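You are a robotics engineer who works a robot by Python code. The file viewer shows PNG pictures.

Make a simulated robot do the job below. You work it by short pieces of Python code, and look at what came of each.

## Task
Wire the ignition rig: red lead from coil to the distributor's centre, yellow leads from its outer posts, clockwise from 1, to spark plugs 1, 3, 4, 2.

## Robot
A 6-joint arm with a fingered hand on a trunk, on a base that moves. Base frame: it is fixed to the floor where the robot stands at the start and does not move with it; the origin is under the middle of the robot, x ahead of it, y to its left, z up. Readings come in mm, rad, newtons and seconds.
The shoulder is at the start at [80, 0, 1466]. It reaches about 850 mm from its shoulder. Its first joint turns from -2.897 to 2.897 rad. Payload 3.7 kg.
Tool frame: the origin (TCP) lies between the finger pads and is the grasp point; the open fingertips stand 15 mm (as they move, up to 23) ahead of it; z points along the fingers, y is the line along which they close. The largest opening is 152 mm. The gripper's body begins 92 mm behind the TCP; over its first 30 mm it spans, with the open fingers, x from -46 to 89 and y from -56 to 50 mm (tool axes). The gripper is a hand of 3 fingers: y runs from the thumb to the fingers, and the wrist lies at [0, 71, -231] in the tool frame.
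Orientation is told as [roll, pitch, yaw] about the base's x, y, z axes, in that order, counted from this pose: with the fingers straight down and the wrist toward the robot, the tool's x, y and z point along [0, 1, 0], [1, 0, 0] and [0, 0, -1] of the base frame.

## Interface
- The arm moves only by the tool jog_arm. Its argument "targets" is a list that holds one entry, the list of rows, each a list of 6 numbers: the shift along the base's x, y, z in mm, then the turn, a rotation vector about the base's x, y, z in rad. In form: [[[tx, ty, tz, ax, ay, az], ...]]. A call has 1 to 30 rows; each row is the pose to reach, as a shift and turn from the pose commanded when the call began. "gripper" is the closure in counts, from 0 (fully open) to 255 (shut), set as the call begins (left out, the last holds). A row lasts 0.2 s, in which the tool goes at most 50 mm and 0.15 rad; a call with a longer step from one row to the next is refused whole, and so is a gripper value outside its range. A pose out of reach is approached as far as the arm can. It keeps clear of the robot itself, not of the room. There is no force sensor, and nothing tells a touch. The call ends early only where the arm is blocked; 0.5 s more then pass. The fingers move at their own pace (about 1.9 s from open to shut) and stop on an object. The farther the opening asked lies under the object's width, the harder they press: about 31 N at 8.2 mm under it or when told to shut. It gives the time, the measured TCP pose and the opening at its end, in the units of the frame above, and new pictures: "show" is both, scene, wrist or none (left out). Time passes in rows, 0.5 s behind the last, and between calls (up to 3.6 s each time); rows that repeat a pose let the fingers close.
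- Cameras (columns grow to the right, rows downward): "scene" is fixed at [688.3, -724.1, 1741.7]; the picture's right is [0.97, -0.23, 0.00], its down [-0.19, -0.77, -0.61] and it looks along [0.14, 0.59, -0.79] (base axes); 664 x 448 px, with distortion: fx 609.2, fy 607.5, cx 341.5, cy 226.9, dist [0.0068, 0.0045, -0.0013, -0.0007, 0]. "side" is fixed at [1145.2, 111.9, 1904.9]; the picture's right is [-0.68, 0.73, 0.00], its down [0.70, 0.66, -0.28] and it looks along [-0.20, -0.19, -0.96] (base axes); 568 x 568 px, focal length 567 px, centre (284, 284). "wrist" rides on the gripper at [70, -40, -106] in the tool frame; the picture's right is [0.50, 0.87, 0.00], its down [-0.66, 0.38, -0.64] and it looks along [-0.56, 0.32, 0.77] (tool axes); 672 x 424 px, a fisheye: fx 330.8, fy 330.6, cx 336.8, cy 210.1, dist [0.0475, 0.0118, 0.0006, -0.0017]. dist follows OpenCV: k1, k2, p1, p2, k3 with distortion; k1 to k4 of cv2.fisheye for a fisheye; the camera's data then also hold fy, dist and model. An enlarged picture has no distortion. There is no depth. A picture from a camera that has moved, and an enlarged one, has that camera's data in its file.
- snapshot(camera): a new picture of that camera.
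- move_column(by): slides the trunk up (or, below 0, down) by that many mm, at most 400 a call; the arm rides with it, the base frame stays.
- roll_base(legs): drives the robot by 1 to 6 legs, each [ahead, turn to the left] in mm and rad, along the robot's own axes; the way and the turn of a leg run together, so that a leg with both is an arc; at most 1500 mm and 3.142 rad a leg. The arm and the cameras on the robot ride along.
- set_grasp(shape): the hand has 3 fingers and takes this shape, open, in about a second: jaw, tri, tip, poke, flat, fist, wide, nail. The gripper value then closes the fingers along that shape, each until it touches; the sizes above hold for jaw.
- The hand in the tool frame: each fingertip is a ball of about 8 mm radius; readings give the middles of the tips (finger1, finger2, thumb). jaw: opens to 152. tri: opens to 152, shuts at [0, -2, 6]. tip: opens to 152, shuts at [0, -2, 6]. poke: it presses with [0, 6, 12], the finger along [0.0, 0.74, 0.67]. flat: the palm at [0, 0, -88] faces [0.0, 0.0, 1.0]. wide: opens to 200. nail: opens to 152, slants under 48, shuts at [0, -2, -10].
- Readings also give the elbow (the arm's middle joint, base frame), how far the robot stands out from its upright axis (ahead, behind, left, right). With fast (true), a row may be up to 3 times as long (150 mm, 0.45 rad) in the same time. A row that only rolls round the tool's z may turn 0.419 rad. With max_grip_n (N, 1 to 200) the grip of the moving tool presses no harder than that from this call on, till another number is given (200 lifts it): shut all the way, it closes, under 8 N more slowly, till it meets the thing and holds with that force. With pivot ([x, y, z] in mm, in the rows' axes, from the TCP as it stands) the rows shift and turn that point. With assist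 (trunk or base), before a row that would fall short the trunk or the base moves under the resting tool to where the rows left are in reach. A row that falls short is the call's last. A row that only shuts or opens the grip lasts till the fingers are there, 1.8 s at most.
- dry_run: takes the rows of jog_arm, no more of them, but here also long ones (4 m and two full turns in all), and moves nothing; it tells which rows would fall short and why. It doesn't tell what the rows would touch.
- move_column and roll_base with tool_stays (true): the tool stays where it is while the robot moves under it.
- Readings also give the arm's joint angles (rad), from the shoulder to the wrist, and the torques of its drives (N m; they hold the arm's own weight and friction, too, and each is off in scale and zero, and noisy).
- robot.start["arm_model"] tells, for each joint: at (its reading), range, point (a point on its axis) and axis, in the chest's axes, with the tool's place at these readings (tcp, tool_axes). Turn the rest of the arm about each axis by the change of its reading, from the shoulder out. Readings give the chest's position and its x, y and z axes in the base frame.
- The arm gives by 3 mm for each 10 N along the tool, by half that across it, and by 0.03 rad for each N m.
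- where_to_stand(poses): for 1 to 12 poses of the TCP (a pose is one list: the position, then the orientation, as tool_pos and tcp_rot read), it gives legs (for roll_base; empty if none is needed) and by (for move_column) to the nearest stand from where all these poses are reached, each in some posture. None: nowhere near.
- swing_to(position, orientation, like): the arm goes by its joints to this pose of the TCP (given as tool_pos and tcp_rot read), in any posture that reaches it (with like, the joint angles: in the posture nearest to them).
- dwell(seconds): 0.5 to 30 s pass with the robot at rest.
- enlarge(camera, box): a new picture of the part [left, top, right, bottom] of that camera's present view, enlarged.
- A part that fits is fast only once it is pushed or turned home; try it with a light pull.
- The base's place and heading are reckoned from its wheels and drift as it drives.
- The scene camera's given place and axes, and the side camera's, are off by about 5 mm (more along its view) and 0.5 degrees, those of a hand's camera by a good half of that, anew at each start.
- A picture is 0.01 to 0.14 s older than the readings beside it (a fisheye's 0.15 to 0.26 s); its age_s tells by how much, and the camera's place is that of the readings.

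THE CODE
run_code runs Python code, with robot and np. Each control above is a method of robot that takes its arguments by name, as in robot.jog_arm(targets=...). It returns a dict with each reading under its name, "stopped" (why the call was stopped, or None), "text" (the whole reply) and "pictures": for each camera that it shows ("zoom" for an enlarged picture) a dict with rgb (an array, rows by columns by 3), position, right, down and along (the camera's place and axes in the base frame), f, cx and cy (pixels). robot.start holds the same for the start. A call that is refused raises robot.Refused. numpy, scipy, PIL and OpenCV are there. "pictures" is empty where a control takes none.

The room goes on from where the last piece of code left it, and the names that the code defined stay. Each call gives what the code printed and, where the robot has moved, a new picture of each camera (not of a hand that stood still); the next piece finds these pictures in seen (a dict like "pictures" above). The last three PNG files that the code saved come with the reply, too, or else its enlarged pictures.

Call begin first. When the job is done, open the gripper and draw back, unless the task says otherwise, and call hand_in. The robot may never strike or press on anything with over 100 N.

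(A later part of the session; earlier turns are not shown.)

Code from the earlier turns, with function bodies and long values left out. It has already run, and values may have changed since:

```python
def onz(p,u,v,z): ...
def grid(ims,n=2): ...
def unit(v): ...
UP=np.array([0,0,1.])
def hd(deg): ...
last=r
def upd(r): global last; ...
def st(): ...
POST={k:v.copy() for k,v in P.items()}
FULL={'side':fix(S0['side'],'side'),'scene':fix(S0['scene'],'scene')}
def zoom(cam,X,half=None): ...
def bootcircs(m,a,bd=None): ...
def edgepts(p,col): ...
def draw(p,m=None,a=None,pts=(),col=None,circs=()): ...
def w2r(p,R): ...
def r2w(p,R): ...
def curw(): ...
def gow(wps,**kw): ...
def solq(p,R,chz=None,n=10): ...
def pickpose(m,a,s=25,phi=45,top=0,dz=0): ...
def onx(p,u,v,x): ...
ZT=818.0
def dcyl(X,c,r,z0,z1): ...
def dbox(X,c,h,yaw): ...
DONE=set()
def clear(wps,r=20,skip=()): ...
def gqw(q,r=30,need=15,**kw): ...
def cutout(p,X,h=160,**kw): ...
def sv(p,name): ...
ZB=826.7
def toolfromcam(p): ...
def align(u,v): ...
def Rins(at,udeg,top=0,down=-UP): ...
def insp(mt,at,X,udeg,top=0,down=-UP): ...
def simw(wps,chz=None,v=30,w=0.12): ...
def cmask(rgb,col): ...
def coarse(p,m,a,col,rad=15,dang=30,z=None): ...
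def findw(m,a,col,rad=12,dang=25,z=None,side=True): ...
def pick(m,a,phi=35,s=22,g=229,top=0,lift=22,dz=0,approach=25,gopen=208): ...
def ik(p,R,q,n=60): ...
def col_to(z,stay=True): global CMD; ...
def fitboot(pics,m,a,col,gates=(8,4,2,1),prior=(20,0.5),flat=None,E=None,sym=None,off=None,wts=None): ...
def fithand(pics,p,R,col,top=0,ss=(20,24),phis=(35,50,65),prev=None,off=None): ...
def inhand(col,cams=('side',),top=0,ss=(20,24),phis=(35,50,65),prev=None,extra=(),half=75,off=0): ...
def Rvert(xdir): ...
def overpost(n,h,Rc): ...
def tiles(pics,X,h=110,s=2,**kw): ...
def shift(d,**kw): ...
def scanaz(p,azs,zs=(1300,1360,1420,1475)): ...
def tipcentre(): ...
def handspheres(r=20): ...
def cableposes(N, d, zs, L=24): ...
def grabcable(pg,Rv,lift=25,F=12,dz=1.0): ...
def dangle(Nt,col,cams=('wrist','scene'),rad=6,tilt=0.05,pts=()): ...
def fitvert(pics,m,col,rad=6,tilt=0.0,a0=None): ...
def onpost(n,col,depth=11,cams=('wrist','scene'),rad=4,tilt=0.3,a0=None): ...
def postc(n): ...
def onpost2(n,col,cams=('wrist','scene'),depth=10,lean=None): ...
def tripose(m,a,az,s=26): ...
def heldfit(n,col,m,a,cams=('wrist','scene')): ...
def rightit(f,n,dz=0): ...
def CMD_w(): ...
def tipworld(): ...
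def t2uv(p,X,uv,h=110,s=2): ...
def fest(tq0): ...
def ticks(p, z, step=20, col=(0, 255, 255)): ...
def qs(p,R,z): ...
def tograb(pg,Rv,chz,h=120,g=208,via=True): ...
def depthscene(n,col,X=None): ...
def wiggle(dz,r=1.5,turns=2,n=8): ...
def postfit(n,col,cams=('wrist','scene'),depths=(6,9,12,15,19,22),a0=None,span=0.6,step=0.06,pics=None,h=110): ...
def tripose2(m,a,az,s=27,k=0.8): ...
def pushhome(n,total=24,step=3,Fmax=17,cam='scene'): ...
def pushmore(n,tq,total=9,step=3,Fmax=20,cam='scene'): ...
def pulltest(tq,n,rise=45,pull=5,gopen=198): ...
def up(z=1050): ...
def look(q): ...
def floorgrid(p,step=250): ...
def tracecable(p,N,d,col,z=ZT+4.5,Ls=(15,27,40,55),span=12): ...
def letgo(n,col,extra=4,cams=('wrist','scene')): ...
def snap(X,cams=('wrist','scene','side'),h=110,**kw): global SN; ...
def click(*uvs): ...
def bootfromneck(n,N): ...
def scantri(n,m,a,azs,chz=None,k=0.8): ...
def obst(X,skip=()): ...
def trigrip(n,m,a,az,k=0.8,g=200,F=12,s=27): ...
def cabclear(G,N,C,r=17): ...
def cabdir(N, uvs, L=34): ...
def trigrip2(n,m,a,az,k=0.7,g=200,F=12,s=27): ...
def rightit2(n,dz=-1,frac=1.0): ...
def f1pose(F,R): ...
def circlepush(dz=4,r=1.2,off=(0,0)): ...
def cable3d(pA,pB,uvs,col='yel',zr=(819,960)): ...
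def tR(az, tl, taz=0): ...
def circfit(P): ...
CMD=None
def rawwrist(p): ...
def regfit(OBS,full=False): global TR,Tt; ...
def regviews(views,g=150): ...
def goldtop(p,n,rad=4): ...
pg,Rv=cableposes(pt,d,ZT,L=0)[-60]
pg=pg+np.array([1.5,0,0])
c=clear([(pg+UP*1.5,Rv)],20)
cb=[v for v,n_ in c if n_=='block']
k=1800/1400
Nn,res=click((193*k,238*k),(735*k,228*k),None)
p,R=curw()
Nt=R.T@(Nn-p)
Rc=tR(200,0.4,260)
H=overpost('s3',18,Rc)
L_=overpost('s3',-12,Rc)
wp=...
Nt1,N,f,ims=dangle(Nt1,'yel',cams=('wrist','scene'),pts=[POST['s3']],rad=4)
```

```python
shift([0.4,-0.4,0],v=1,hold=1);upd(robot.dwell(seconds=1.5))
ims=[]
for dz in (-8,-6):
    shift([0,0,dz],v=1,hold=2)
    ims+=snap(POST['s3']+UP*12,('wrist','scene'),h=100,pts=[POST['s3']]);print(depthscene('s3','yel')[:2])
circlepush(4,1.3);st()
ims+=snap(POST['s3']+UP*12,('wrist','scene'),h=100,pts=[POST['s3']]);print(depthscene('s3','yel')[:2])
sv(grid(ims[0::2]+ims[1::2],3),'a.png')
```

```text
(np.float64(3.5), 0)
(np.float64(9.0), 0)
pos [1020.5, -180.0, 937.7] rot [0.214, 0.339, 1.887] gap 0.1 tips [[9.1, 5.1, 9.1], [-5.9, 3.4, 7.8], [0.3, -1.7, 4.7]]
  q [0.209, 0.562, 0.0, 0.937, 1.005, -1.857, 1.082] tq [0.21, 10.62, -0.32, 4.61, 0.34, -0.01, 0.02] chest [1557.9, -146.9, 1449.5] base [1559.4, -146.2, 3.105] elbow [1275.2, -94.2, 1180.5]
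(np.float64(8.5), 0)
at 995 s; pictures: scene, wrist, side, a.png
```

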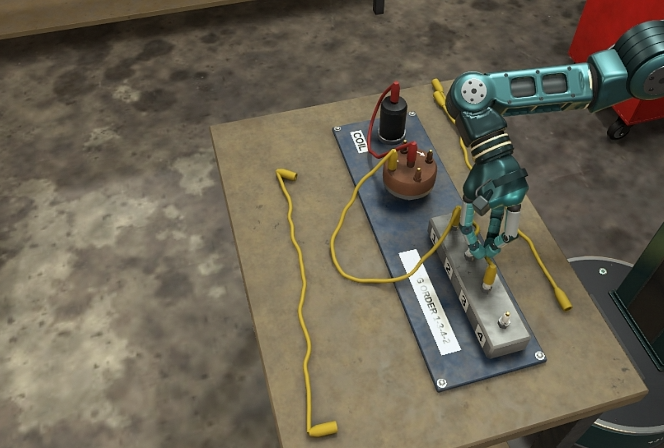

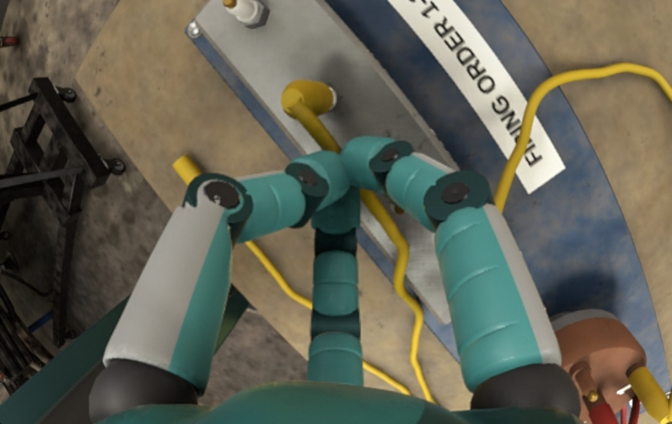

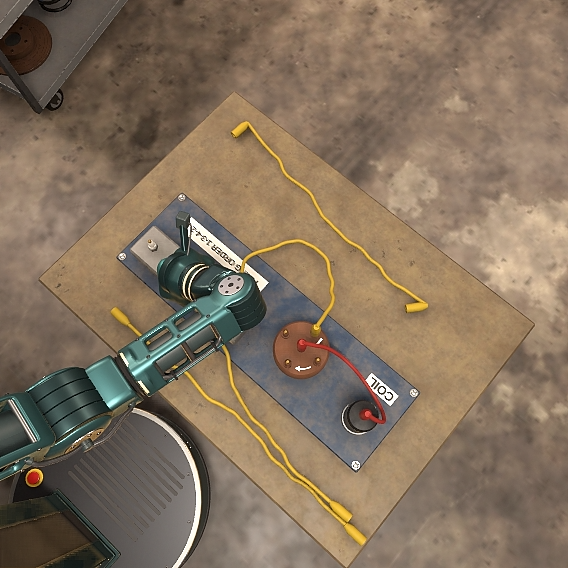

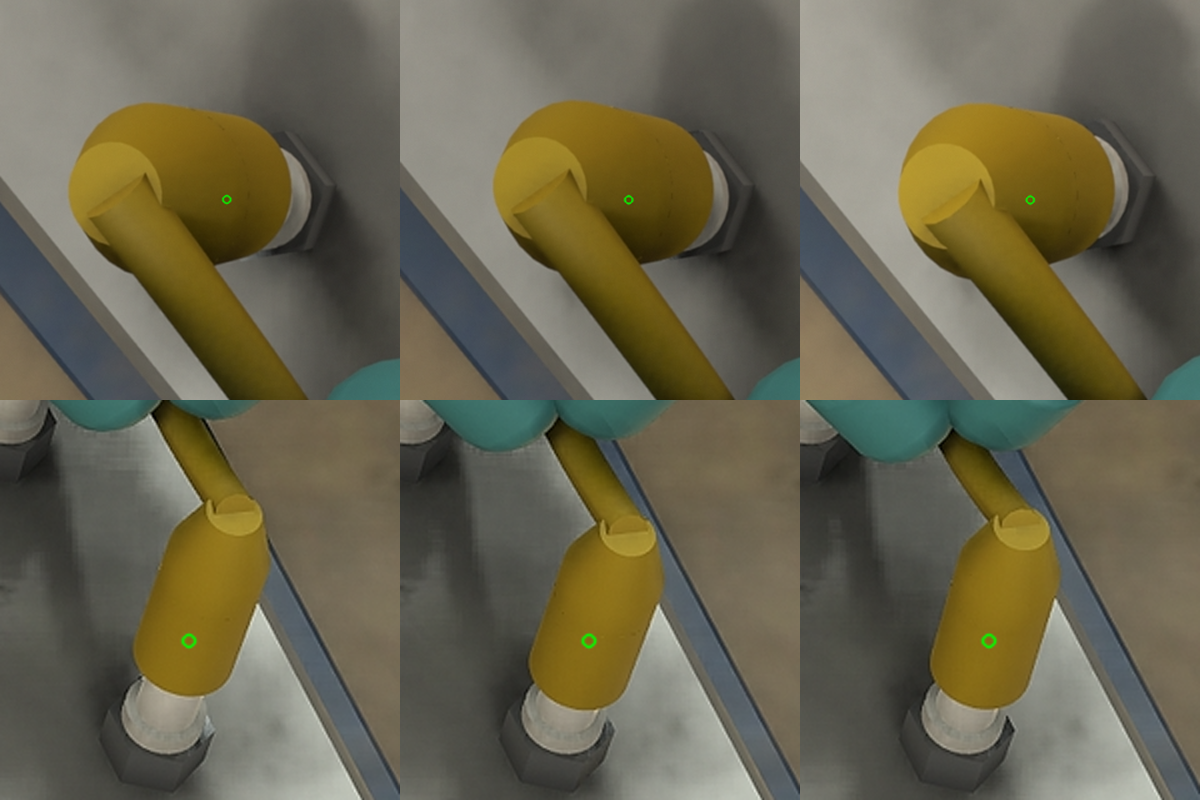

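```python
shift([0,0,0],gripper=210,hold=5)
shift([0,4,36],v=5,hold=2);upd(robot.dwell(seconds=1));st()
ims=snap(POST['s3']+UP*15,h=110,pts=[POST['s3']])
sv(grid(ims,3),'a.png')
```

```text
pos [1021.0, -174.5, 973.8] rot [0.207, 0.341, 1.886] gap 27.8 tips [[19.0, 11.9, 6.3], [-19.0, 10.5, 6.0], [-0.7, -21.9, 5.5]]
  q [0.22, 0.552, 0.0, 1.091, 1.047, -1.944, 1.213] tq [0.14, 10.59, -0.53, 4.47, 0.57, 0.12, 0.03] chest [1557.9, -146.8, 1449.5] base [1559.4, -146.2, 3.105] elbow [1280.4, -91.5, 1179.9]
at 1000 s; pictures: scene, wrist, side, a.png
```

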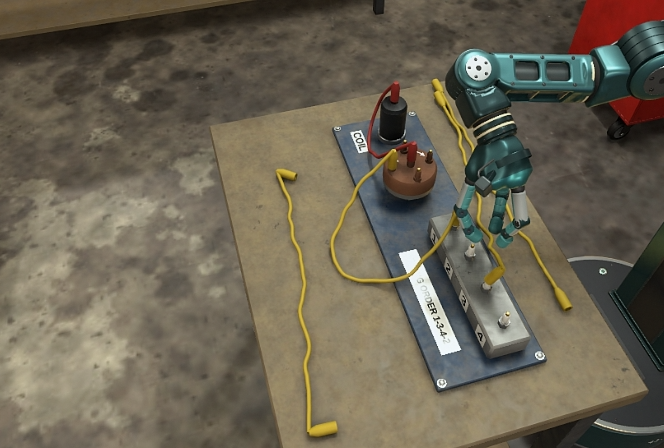

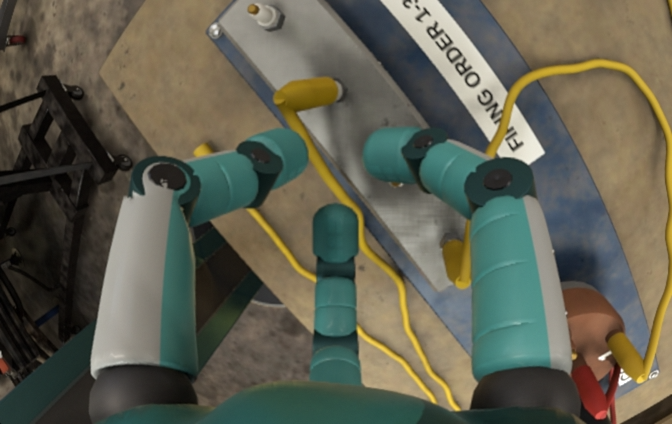

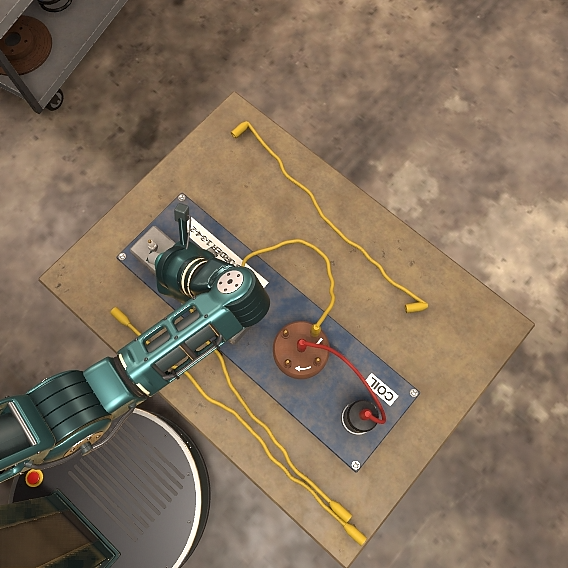

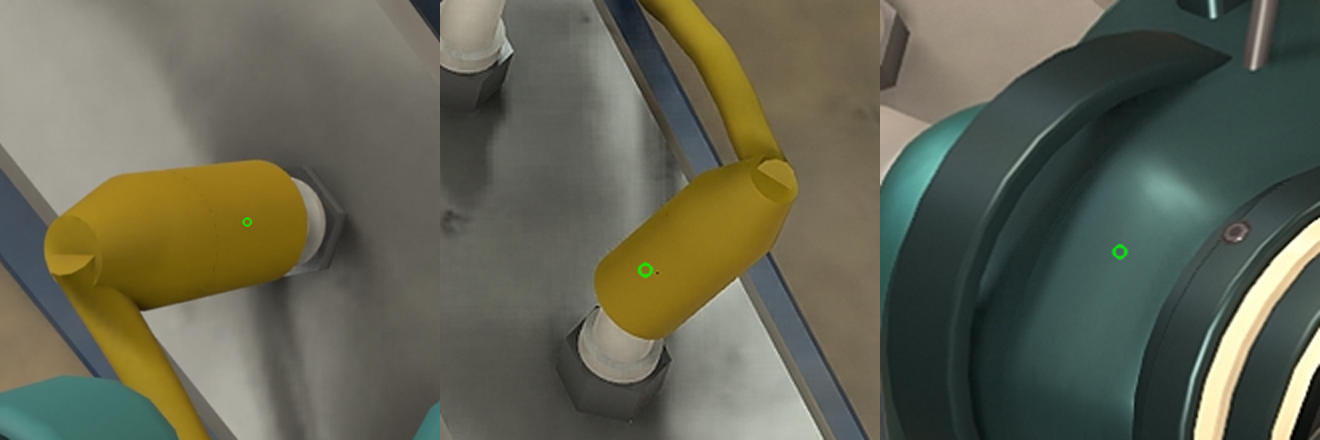

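```python
N,res=click((73,250),(775,181),None);print(N,res)
m,a=bootfromneck('s3',N);print(m-POST['s3'],a,np.degrees(np.arccos(-a[2])))
C=cabdir(N,[(152,375),(738,110),None])
def scan2(n,m,a,N,C,azs,chzs,k=0.7,s=27):
    for az in azs:
        G=tripose2(m,a,az,k=k,s=s);E=(POST[n]-UP*10,align(a,-UP)@G[1])
        print(az,'cab',cabclear(G,N,C),clear([(G[0]-a*20,G[1]),G],23,skip=(n,))[:2],'end',clear([(POST[n]+UP*(s-19),E[1])],15,skip=(n,))[:1],[(z,qs(*G,z)[:1],qs(*E,z)[:1]) for z in chzs])
scan2('s3',m,a,N,C,range(140,200,10),(1400,1450))
sv(np.hstack(tiles(SN[0],SN[1],h=110,m=m,a=a,pts=[C])),'a.png')
```

```text
[1066.058 -267.976  938.089] [0.3, 0.3]
[ 0.     0.    -7.444] [-0.338  0.15  -0.929] 21.721979290720725
cable az 76.14945906342359 elev -27.407600590128105 cond 0.1501268507176674
140 cab 1.8 [(34.0, 's4'), (35.4, 'block')] end [(27.7, 'block')] [(1400, [(0.59, 2.41)], [(0.6, 2.4)]), (1450, [(0.65, 2.35)], [(0.7, 2.3)])]
150 cab 4.3 [(30.4, 's4'), (35.8, 'block')] end [(27.5, 'block')] [(1400, [(0.69, 2.23)], [(0.58, 2.23)]), (1450, [], [(0.74, 2.11)])]
160 cab 2.8 [(27.6, 's4'), (36.3, 'block')] end [(27.3, 'block')] [(1400, [(0.59, 2.07)], [(0.5, 2.06)]), (1450, [(0.75, 1.98)], [(0.66, 1.93)])]
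170 cab 0.5 [(25.9, 's4'), (37.0, 'block')] end [(27.2, 'block')] [(1400, [(0.49, 1.92)], [(0.42, 1.89)]), (1450, [(0.64, 1.83)], [(0.58, 1.75)])]
180 cab -2.4 [(25.4, 's4'), (37.9, 'block')] end [(27.1, 'block')] [(1400, [(0.38, 1.77)], [(0.34, 1.73)]), (1450, [(0.54, 1.68)], [(0.51, 1.57)])]
190 cab -5.6 [(26.3, 's4'), (38.1, 'block')] end [(27.1, 'block')] [(1400, [(0.28, 1.63)], [(0.27, 1.56)]), (1450, [(0.43, 1.54)], [(0.46, 1.38)])]
at 1000 s; pictures: a.png
```

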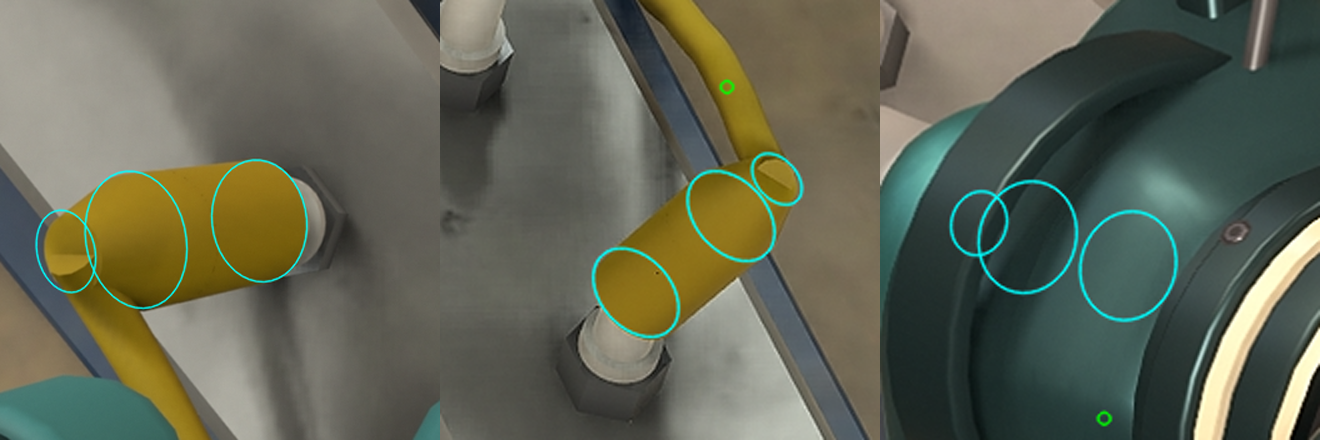

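```python
gow([(np.array([1068,-255,985.]),Rvert(hd(165)))],v=8,w=0.08,hold=0)
col_to(1410,stay=True)
i1=trigrip2('s3',m,a,153,k=0.7);st()
sv(grid(i1,2),'a.png')
```

```text
(True, 0.33662420737443766)
at [ 0.787  0.325 -0.94 ]
pos [1018.7, -222.0, 927.4] rot [0.263, 0.016, 1.031] gap 33.2 tips [[22.1, 11.8, 5.5], [-21.4, 11.9, 5.5], [-0.6, -25.0, 6.6]]
  q [-0.157, 0.246, 0.0, 1.682, 0.422, -1.3, 2.154] tq [-0.1, 7.99, -0.61, 5.41, 0.12, 0.93, 0.05] chest [1558.3, -147.5, 1413.1] base [1559.4, -146.2, 3.105] elbow [1359.5, -156.2, 1090.1]
at 1008 s; pictures: scene, wrist, side, a.png
```

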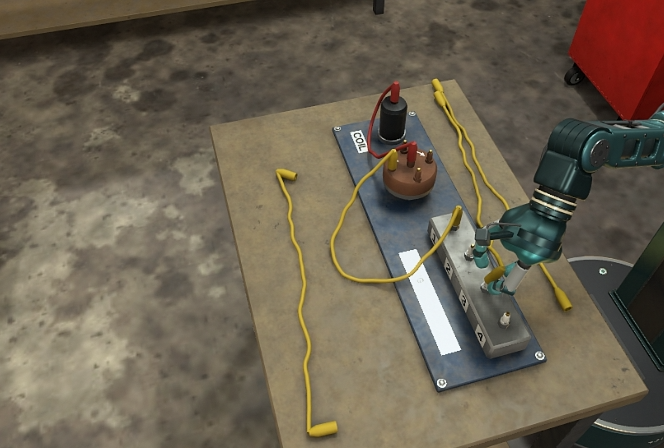

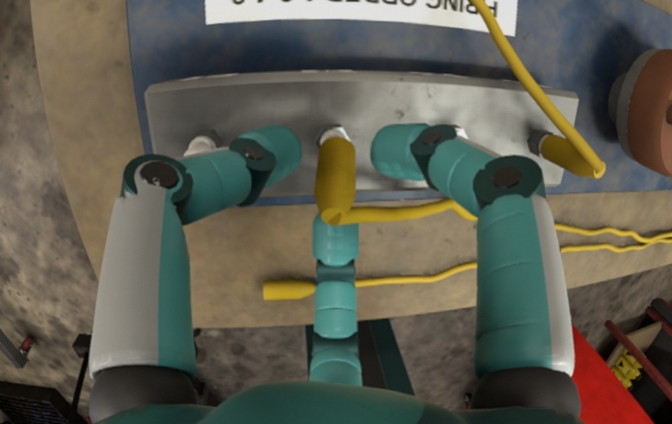

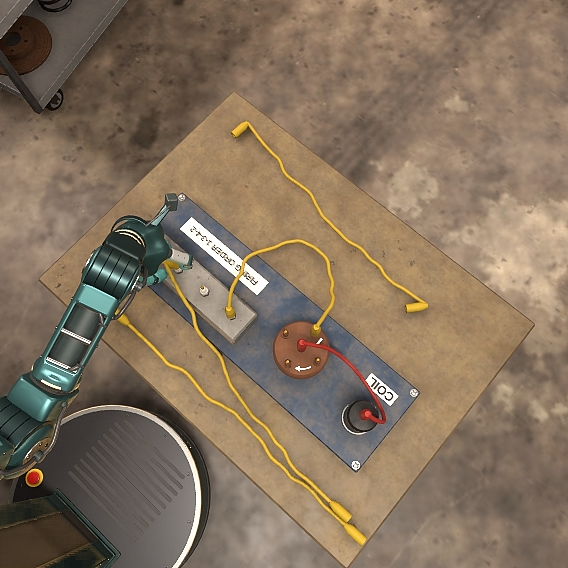

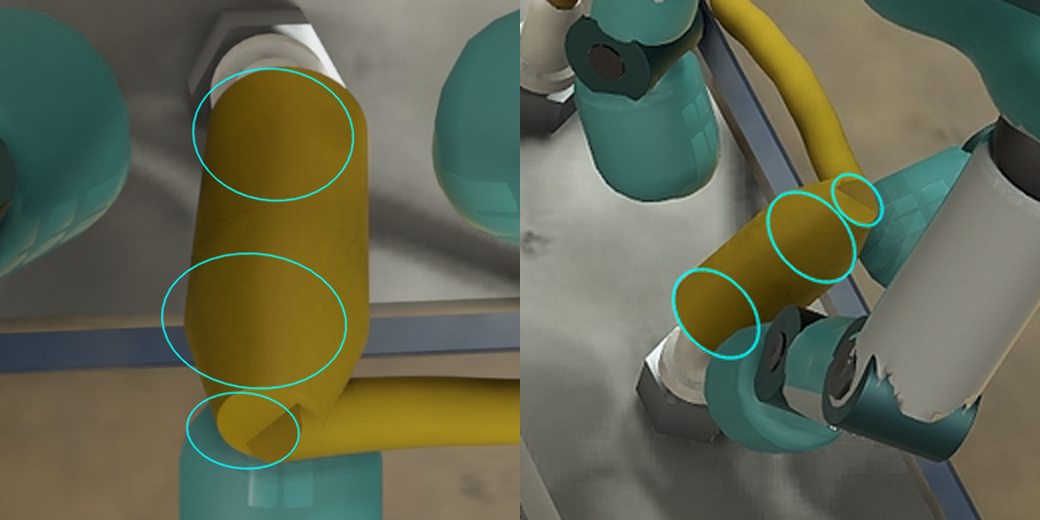

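```python
def closeright(n,frac=0.85):
    shift([0,0,0],gripper=235,max_grip_n=12,hold=5);c,rr=tipcentre();print(last['fingertips'],c,rr,tipworld()[0]-POST[n])
    i1=snap(POST[n]+UP*10,('wrist','scene'),h=120,pts=[POST[n]])
    if np.linalg.norm(c)>4.5 or rr<12.8: print('BAD GRIP');return i1
    wp=rightit2(n,frac=frac)
    gow(wp,v=2,w=0.04,usecmd=True,hold=2);print(tipcentre(),tipworld()[0]-POST[n])
    return i1+snap(POST[n]+UP*10,('wrist','scene'),h=120,pts=[POST[n]])
sv(grid(closeright('s3'),2),'a.png')
```

```text
[[13.1, 7.1, 4.1], [-13.2, 6.7, 4.0], [-0.1, -14.1, 4.0]] [0.047 0.518 0.   ] 14.618603908995096 [10.564 -3.289 18.017]
tilt 26.2 end tool z [ 0.127 -0.008 -0.992] (True, 0.48765564883894186) [(26.8, 'block'), (33.8, 's4'), (34.7, 's2')]
(array([-0.479, -0.624,  0.   ]), np.float64(14.678969252264496)) [-0.999 -1.578 19.471]
at 1013 s; pictures: scene, wrist, side, a.png
```

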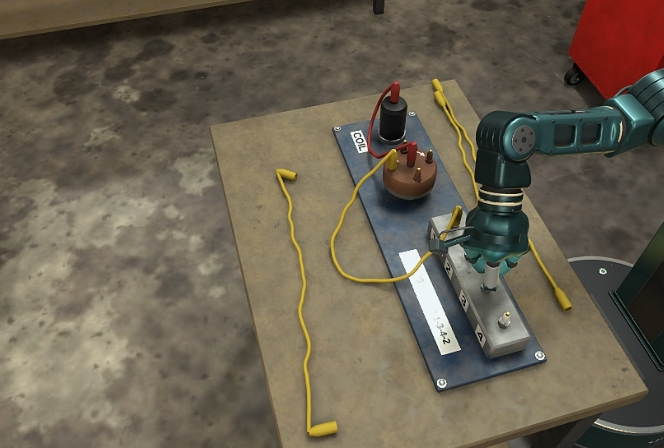

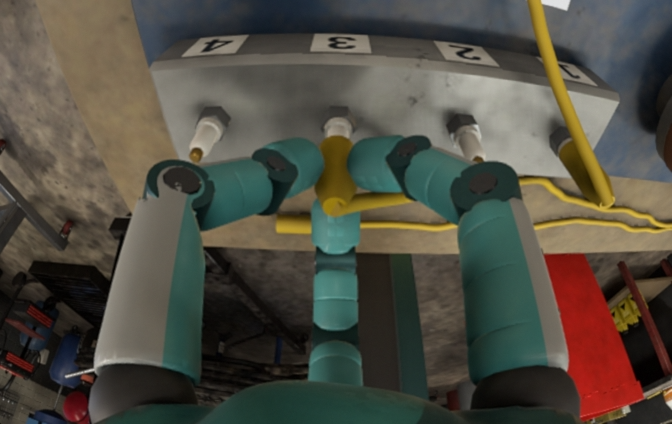

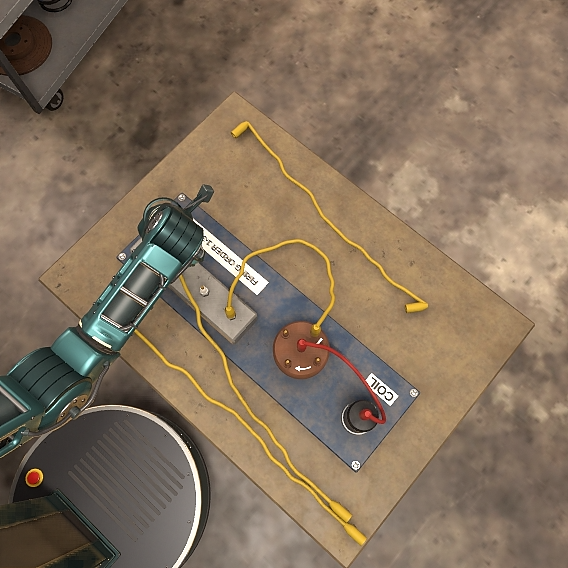

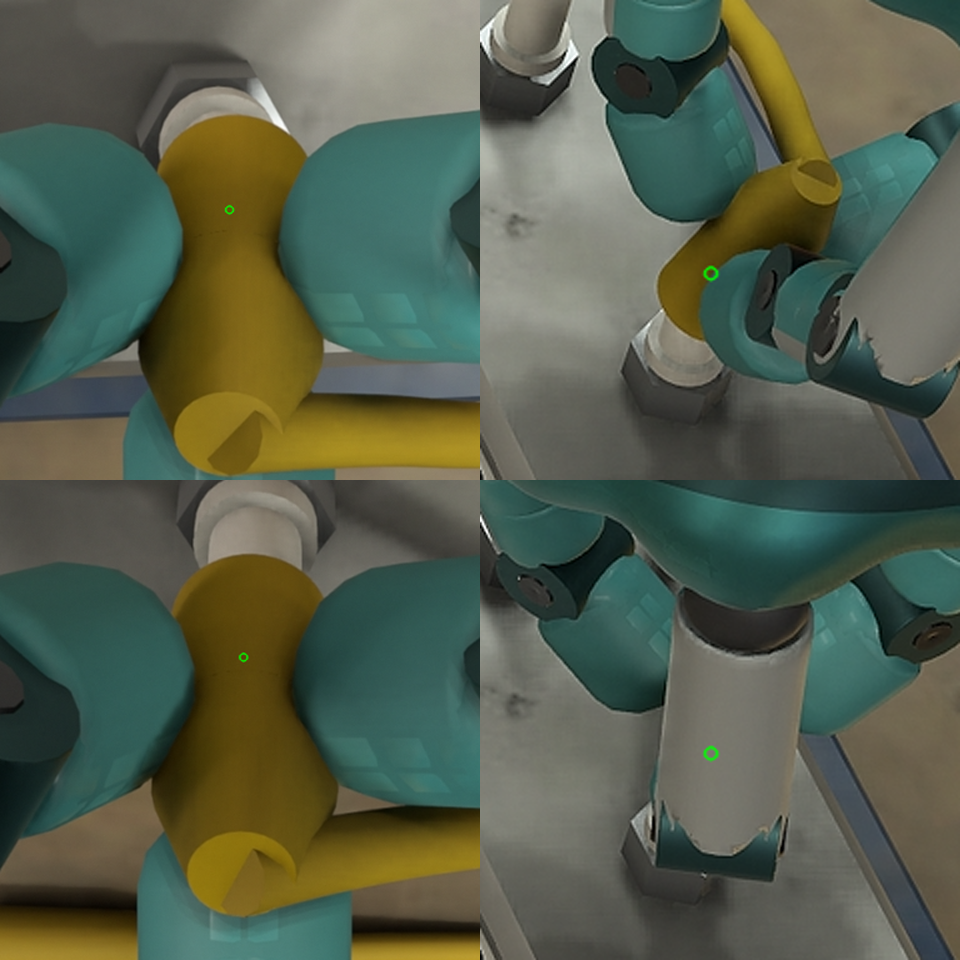

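```python
ims,tq=pushhome('s3',total=27,Fmax=15,cam='wrist')
print(tipworld()[0]-POST['s3'])
sv(grid(ims,5),'a.png')
```

```text
cmd -3.4 act -1.7 F 1.6 off 0.7 r 14.1
cmd -6.4 act -4.7 F 2.9 off 0.5 r 13.6
cmd -9.4 act -7.9 F 3.7 off 0.5 r 13.6
cmd -12.4 act -8.4 F 5.5 off 0.1 r 13.9
cmd -15.4 act -9.0 F 7.5 off 0.1 r 13.9
cmd -18.4 act -10.4 F 9.9 off 0.1 r 13.9
cmd -21.4 act -13.5 F 9.9 off 0.3 r 13.8
cmd -24.4 act -15.4 F 9.5 off 0.3 r 13.8
cmd -27.4 act -18.8 F 9.8 off 1.2 r 14.0
[ 0.678 -1.217  1.346]
at 1024 s; pictures: scene, wrist, side, a.png
```

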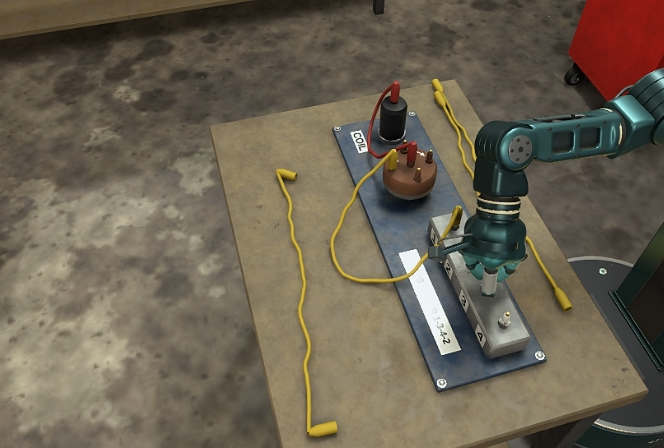

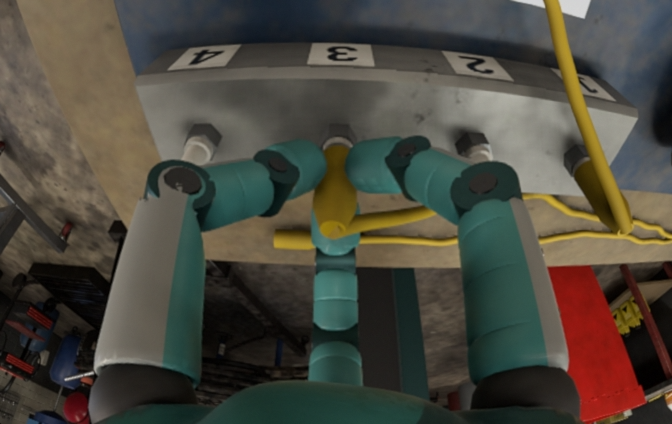

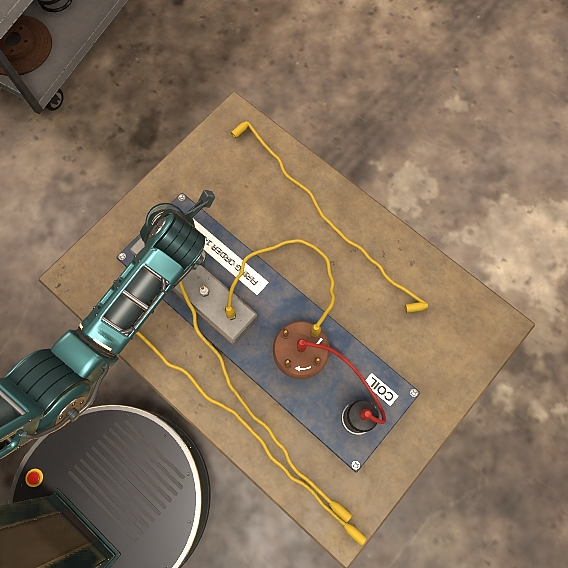

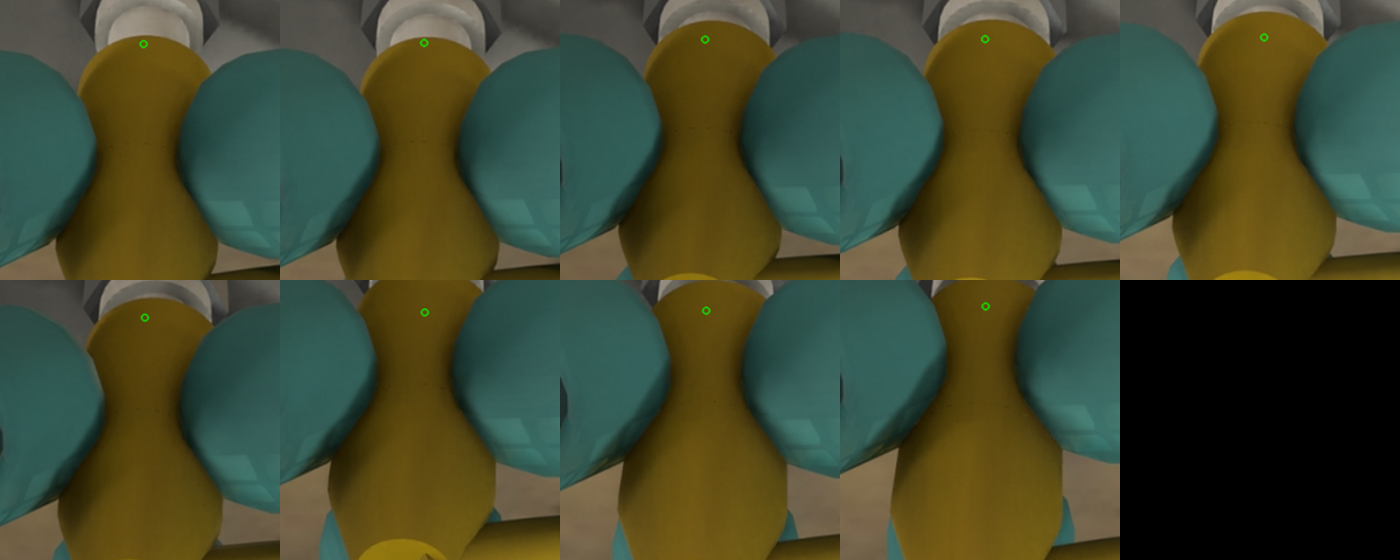

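```python
z=last['tool_pos'][2];shift([0,0,z+1-CMD[0][2]],v=2,hold=1)
shift([0,0,0],gripper=200,hold=4);shift([0,0,50],v=6,hold=1);shift([25,25,15],v=8,hold=2)
st()
d,dx,im=depthscene('s3','yel');print(d,dx)
i2=snap(POST['s3'],h=110)
sv(grid([im]+i2,2),'a.png')
```

```text
pos [1033.6, -194.5, 977.7] rot [-0.122, -0.048, 1.037] gap 33.0 tips [[21.1, 13.0, 5.6], [-21.0, 11.8, 6.8], [0.6, -24.0, 5.9]]
  q [-0.002, 0.476, 0.0, 1.548, 0.623, -1.731, 2.311] tq [-0.15, 10.34, -0.48, 4.56, 0.19, 0.6, 0.09] chest [1558.2, -147.3, 1412.4] base [1559.4, -146.2, 3.105] elbow [1293.6, -135.7, 1122.3]
17.0 0
at 1031 s; pictures: scene, wrist, side, a.png
```

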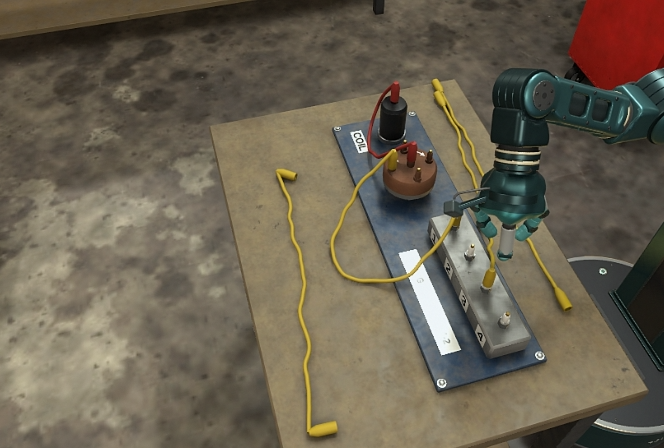

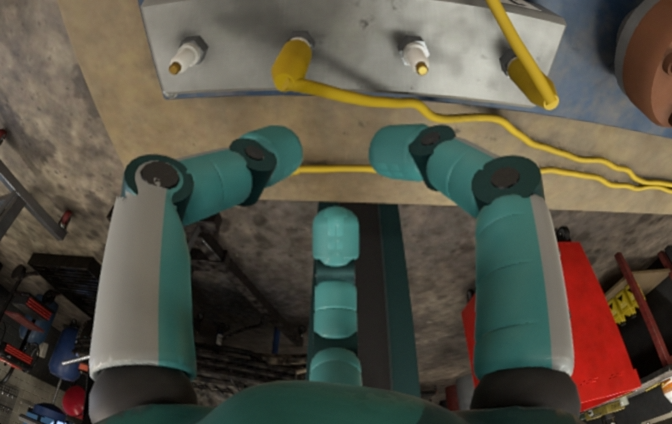

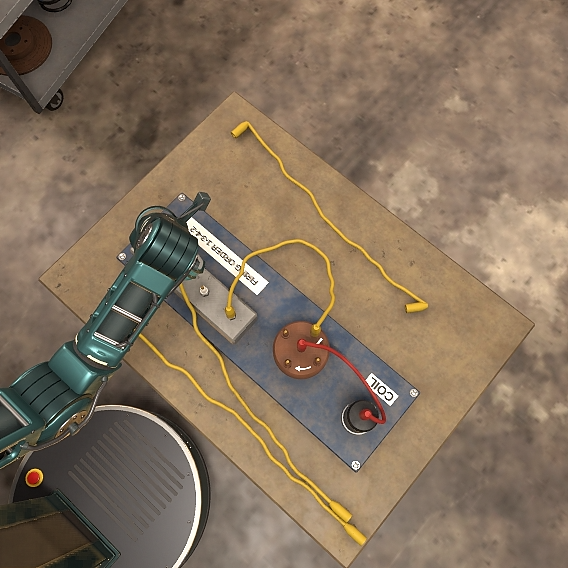

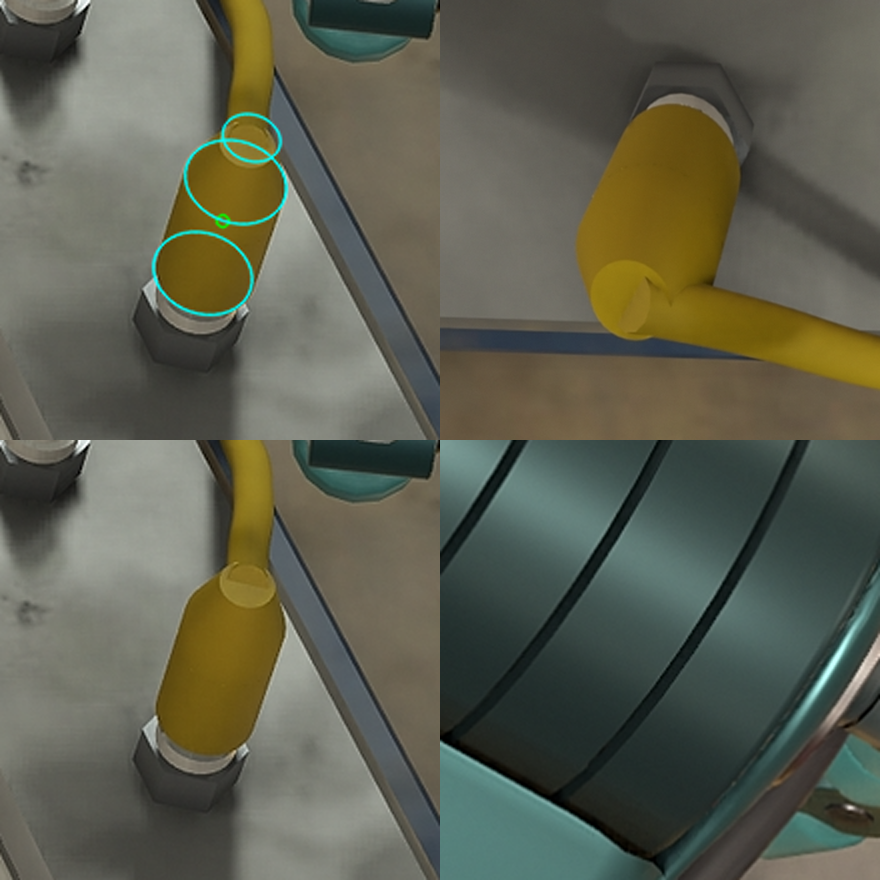

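```python
m=POST['s3']-UP*17;a=-UP
i1=trigrip2('s3',m,a,156,k=0.7,s=33)
shift([0,0,0],gripper=240,max_grip_n=16,hold=5);print(last['fingertips'],tipcentre(),tipworld()[0]-POST['s3'])
i2=snap(POST['s3']+UP*10,('wrist','scene'),h=130)
sv(grid(i1+i2,2),'a.png')
```

```text
(True, 0.3266750500920581)
at [ 0.115 -1.179 -1.607]
[[11.6, 6.4, 4.4], [-13.6, 7.2, 5.2], [0.4, -14.4, 5.3]] (array([-1.219, -0.113,  0.   ]), np.float64(14.378882633733166)) [ 1.095 -1.983 14.625]
at 1037 s; pictures: scene, wrist, side, a.png
```

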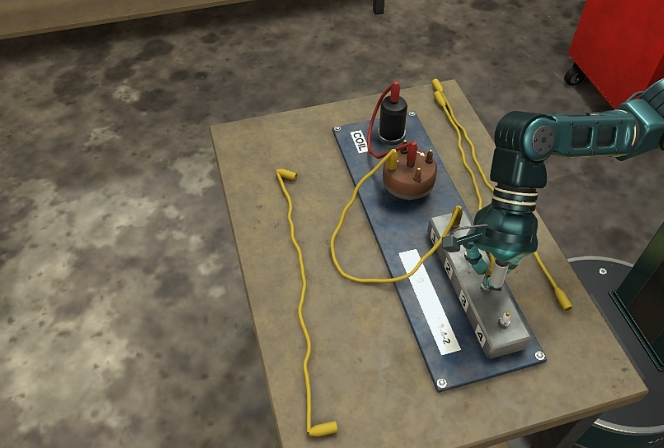

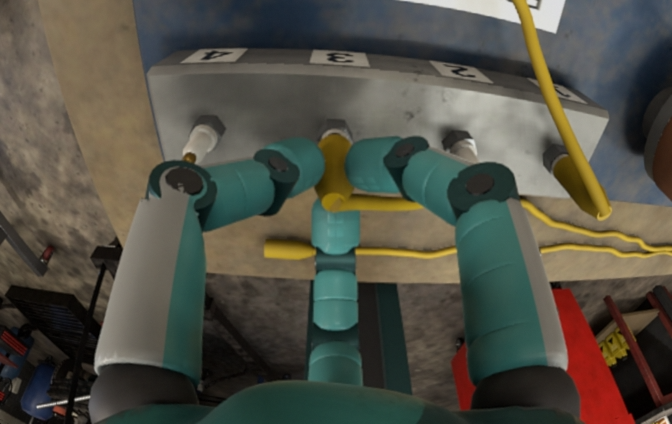

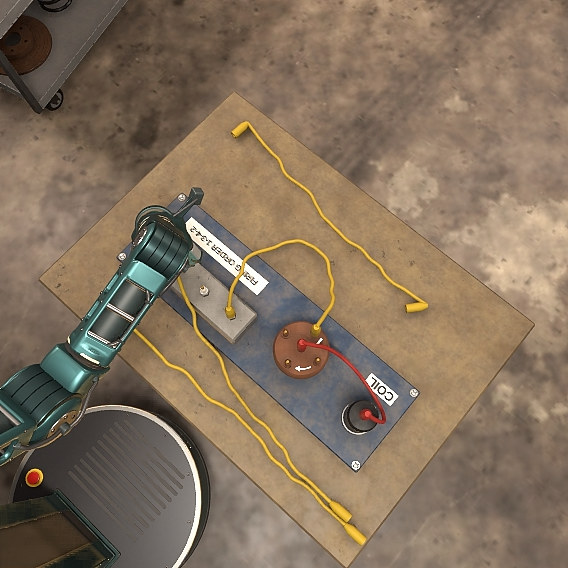

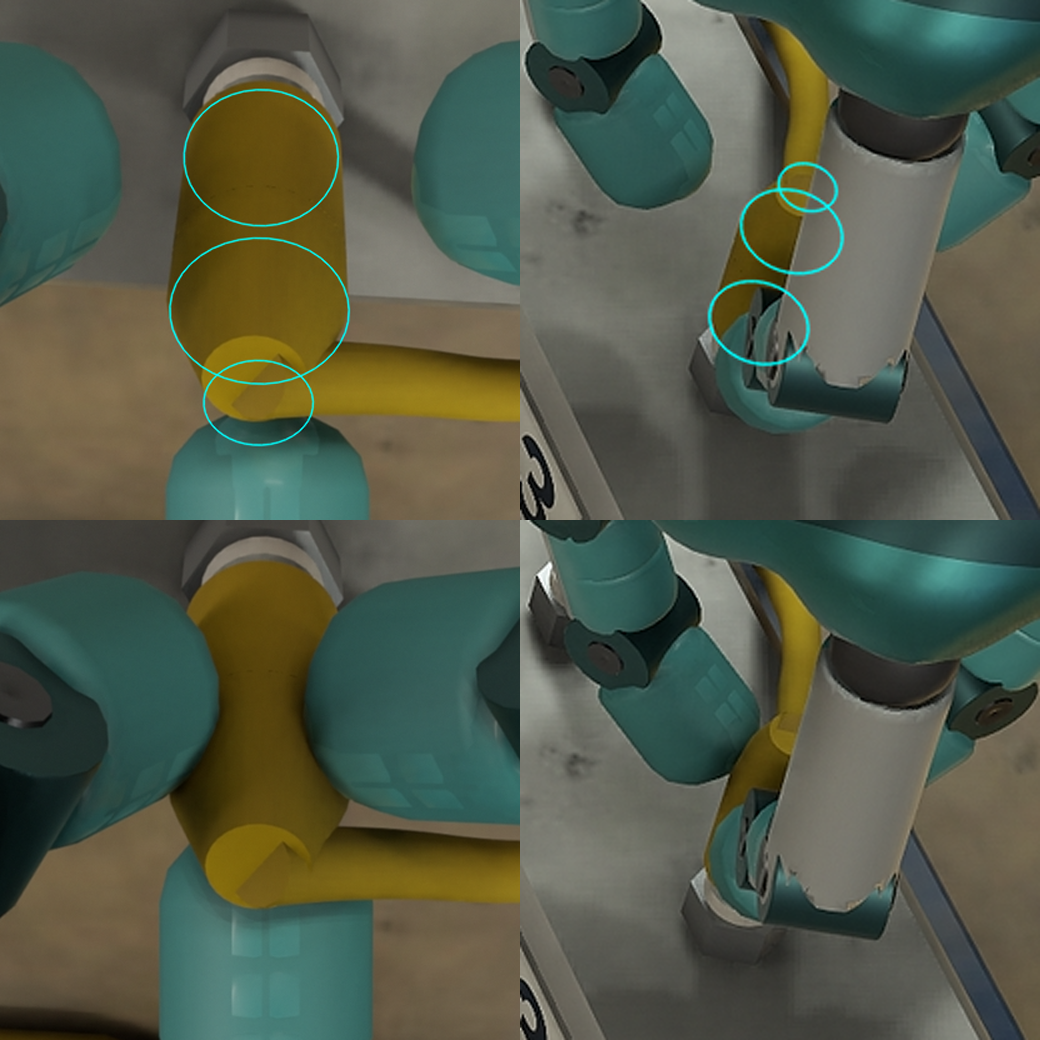

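```python
ims,tq=pushhome('s3',total=18,Fmax=15,cam='scene')
print(tipworld()[0]-POST['s3'])
sv(grid(ims,3),'a.png')
```

```text
cmd -1.1 act -0.6 F 1.9 off 1.2 r 14.4
cmd -4.1 act -0.2 F 4.8 off 1.2 r 14.3
cmd -7.1 act -0.6 F 7.8 off 0.7 r 13.9
cmd -10.1 act -2.2 F 10.4 off 0.7 r 13.9
cmd -13.1 act -7.2 F 11.0 off 0.7 r 13.9
cmd -16.1 act -7.6 F 12.4 off 0.7 r 13.9
[ 0.099 -0.406  7.693]
at 1043 s; pictures: scene, wrist, side, a.png
```

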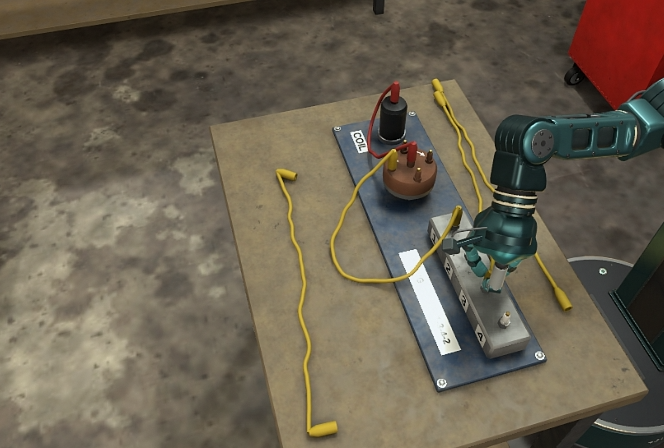

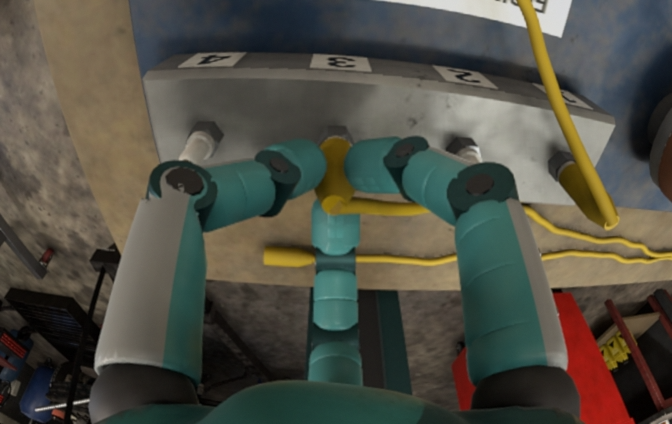

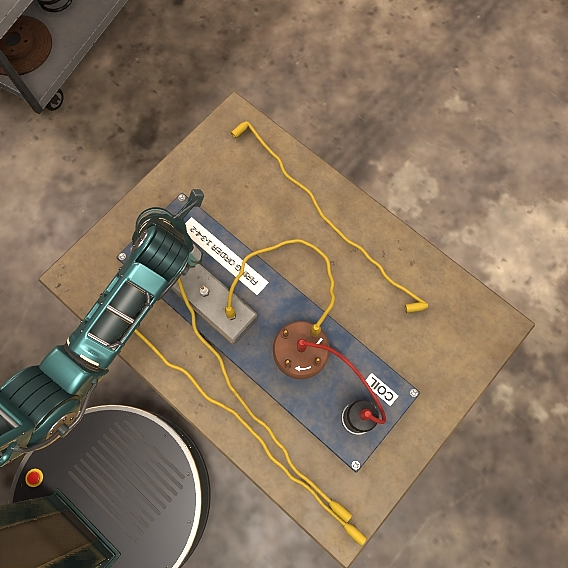

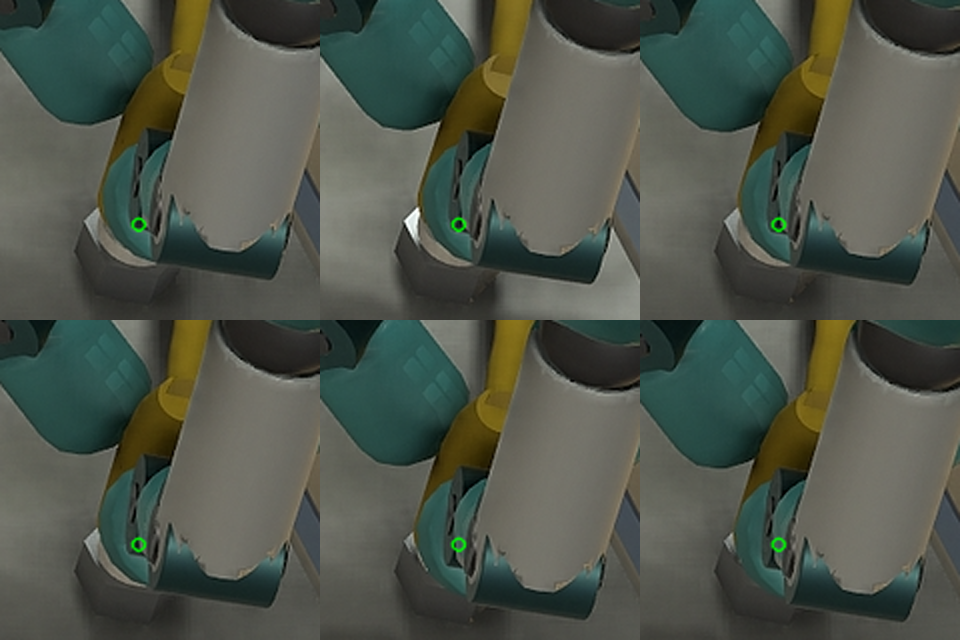

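```python
pulltest(tq,'s3',gopen=200,rise=50);shift([25,25,15],v=8,hold=2)
d,dx,im=depthscene('s3','yel');print(d,dx)
if d>=21: DONE.add('s3')
i2=snap(POST['s3'],('wrist','scene'),h=110)
sv(grid([im]+i2,3),'a.png');print(DONE)
```

```text
neutral F 4.5 pull F -5.9 rose 2.2
21.5 0
{'c', 's1', 's3', 'p1', 'coil'}
at 1054 s; pictures: scene, wrist, side, a.png
```

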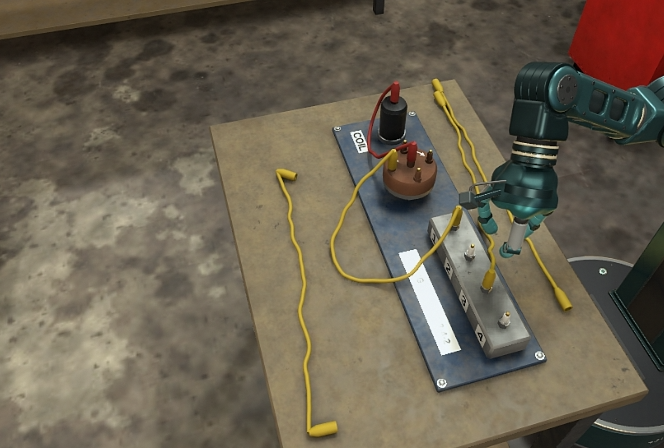

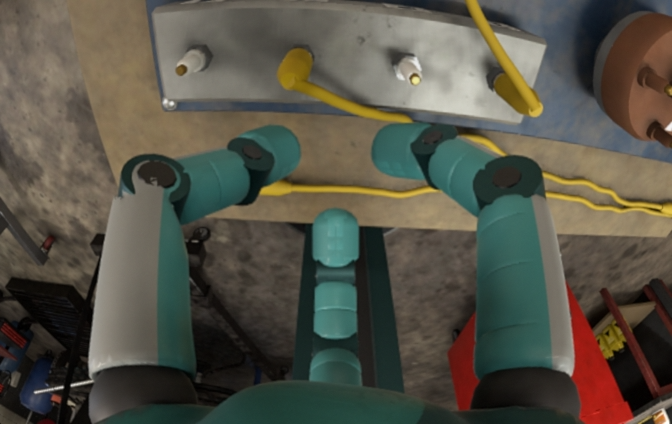

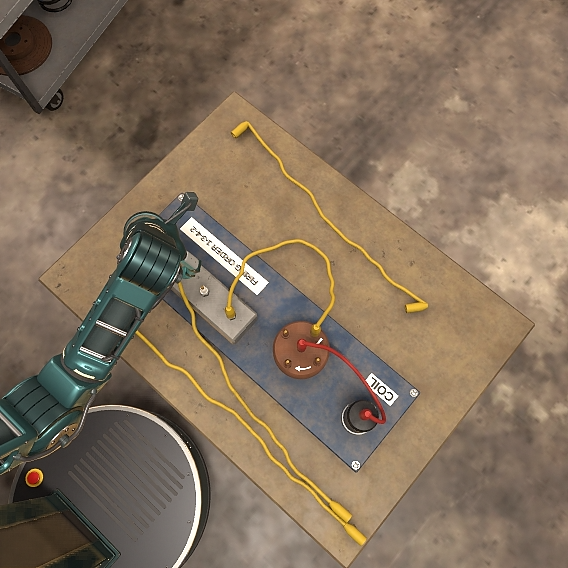

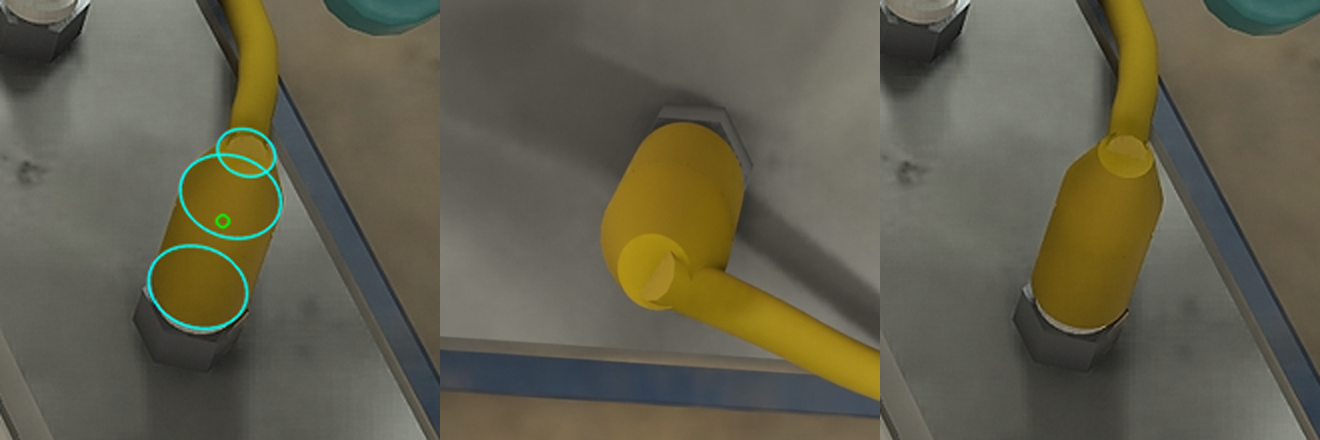

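```python
X=onz(FULL['scene'],558,290,ZB);print(X)
pc=zoom('scene',X)
m0=onz(FULL['scene'],568,308,ZB);a0=unit(m0-X)
s_,m1,a1=coarse(pc,m0,a0,'yel',9,20);f=fitboot([pc],m1,a1,'yel',prior=(20,.5),flat=ZB+0.7,gates=(4,2,1,.6));print(f)
N=f[0]-f[1]*42
tr=tracecable(pc,N,-f[1],'yel',z=824.5,Ls=(12,24,38,50));print(N,tr)
sv(draw(pc,f[0],f[1],pts=list(tr)),'a.png')
d=unit(tr[4]-tr[2]);pt=tr[3]
pg,Rv=cableposes(pt,d,ZT,L=0)[-60];print(pg,np.degrees(np.arctan2(Rv[1,0],Rv[0,0]))%360)
print([(z,qs(pg,Rv,z),qs(pg+UP*40,Rv,z),qs(pg+UP*80,Rvert(hd(200)),z)) for z in (1440,1470)])
```

```text
[1194.332 -270.126  826.7  ]
(array([1193.439, -309.447,  827.36 ]), array([ 0.025, -1.   ,  0.005]), ([125], 209, array([], dtype=float64)))
[1192.403 -267.461  827.144] [[1192.403 -267.461  824.5  ]
 [1193.107 -255.44   824.5  ]
 [1193.06  -243.416  824.5  ]
 [1191.755 -229.421  824.5  ]
 [1190.641 -217.473  824.5  ]]
[1193.746 -229.236  833.   ] 215.32767497874644
[(1440, [(0.12, 1.08)], [], [(0.02, 1.5)]), (1470, [(0.23, 1.01)], [(0.09, 1.11)], [(0.1, 1.42)])]
at 1054 s; pictures: a.png
```

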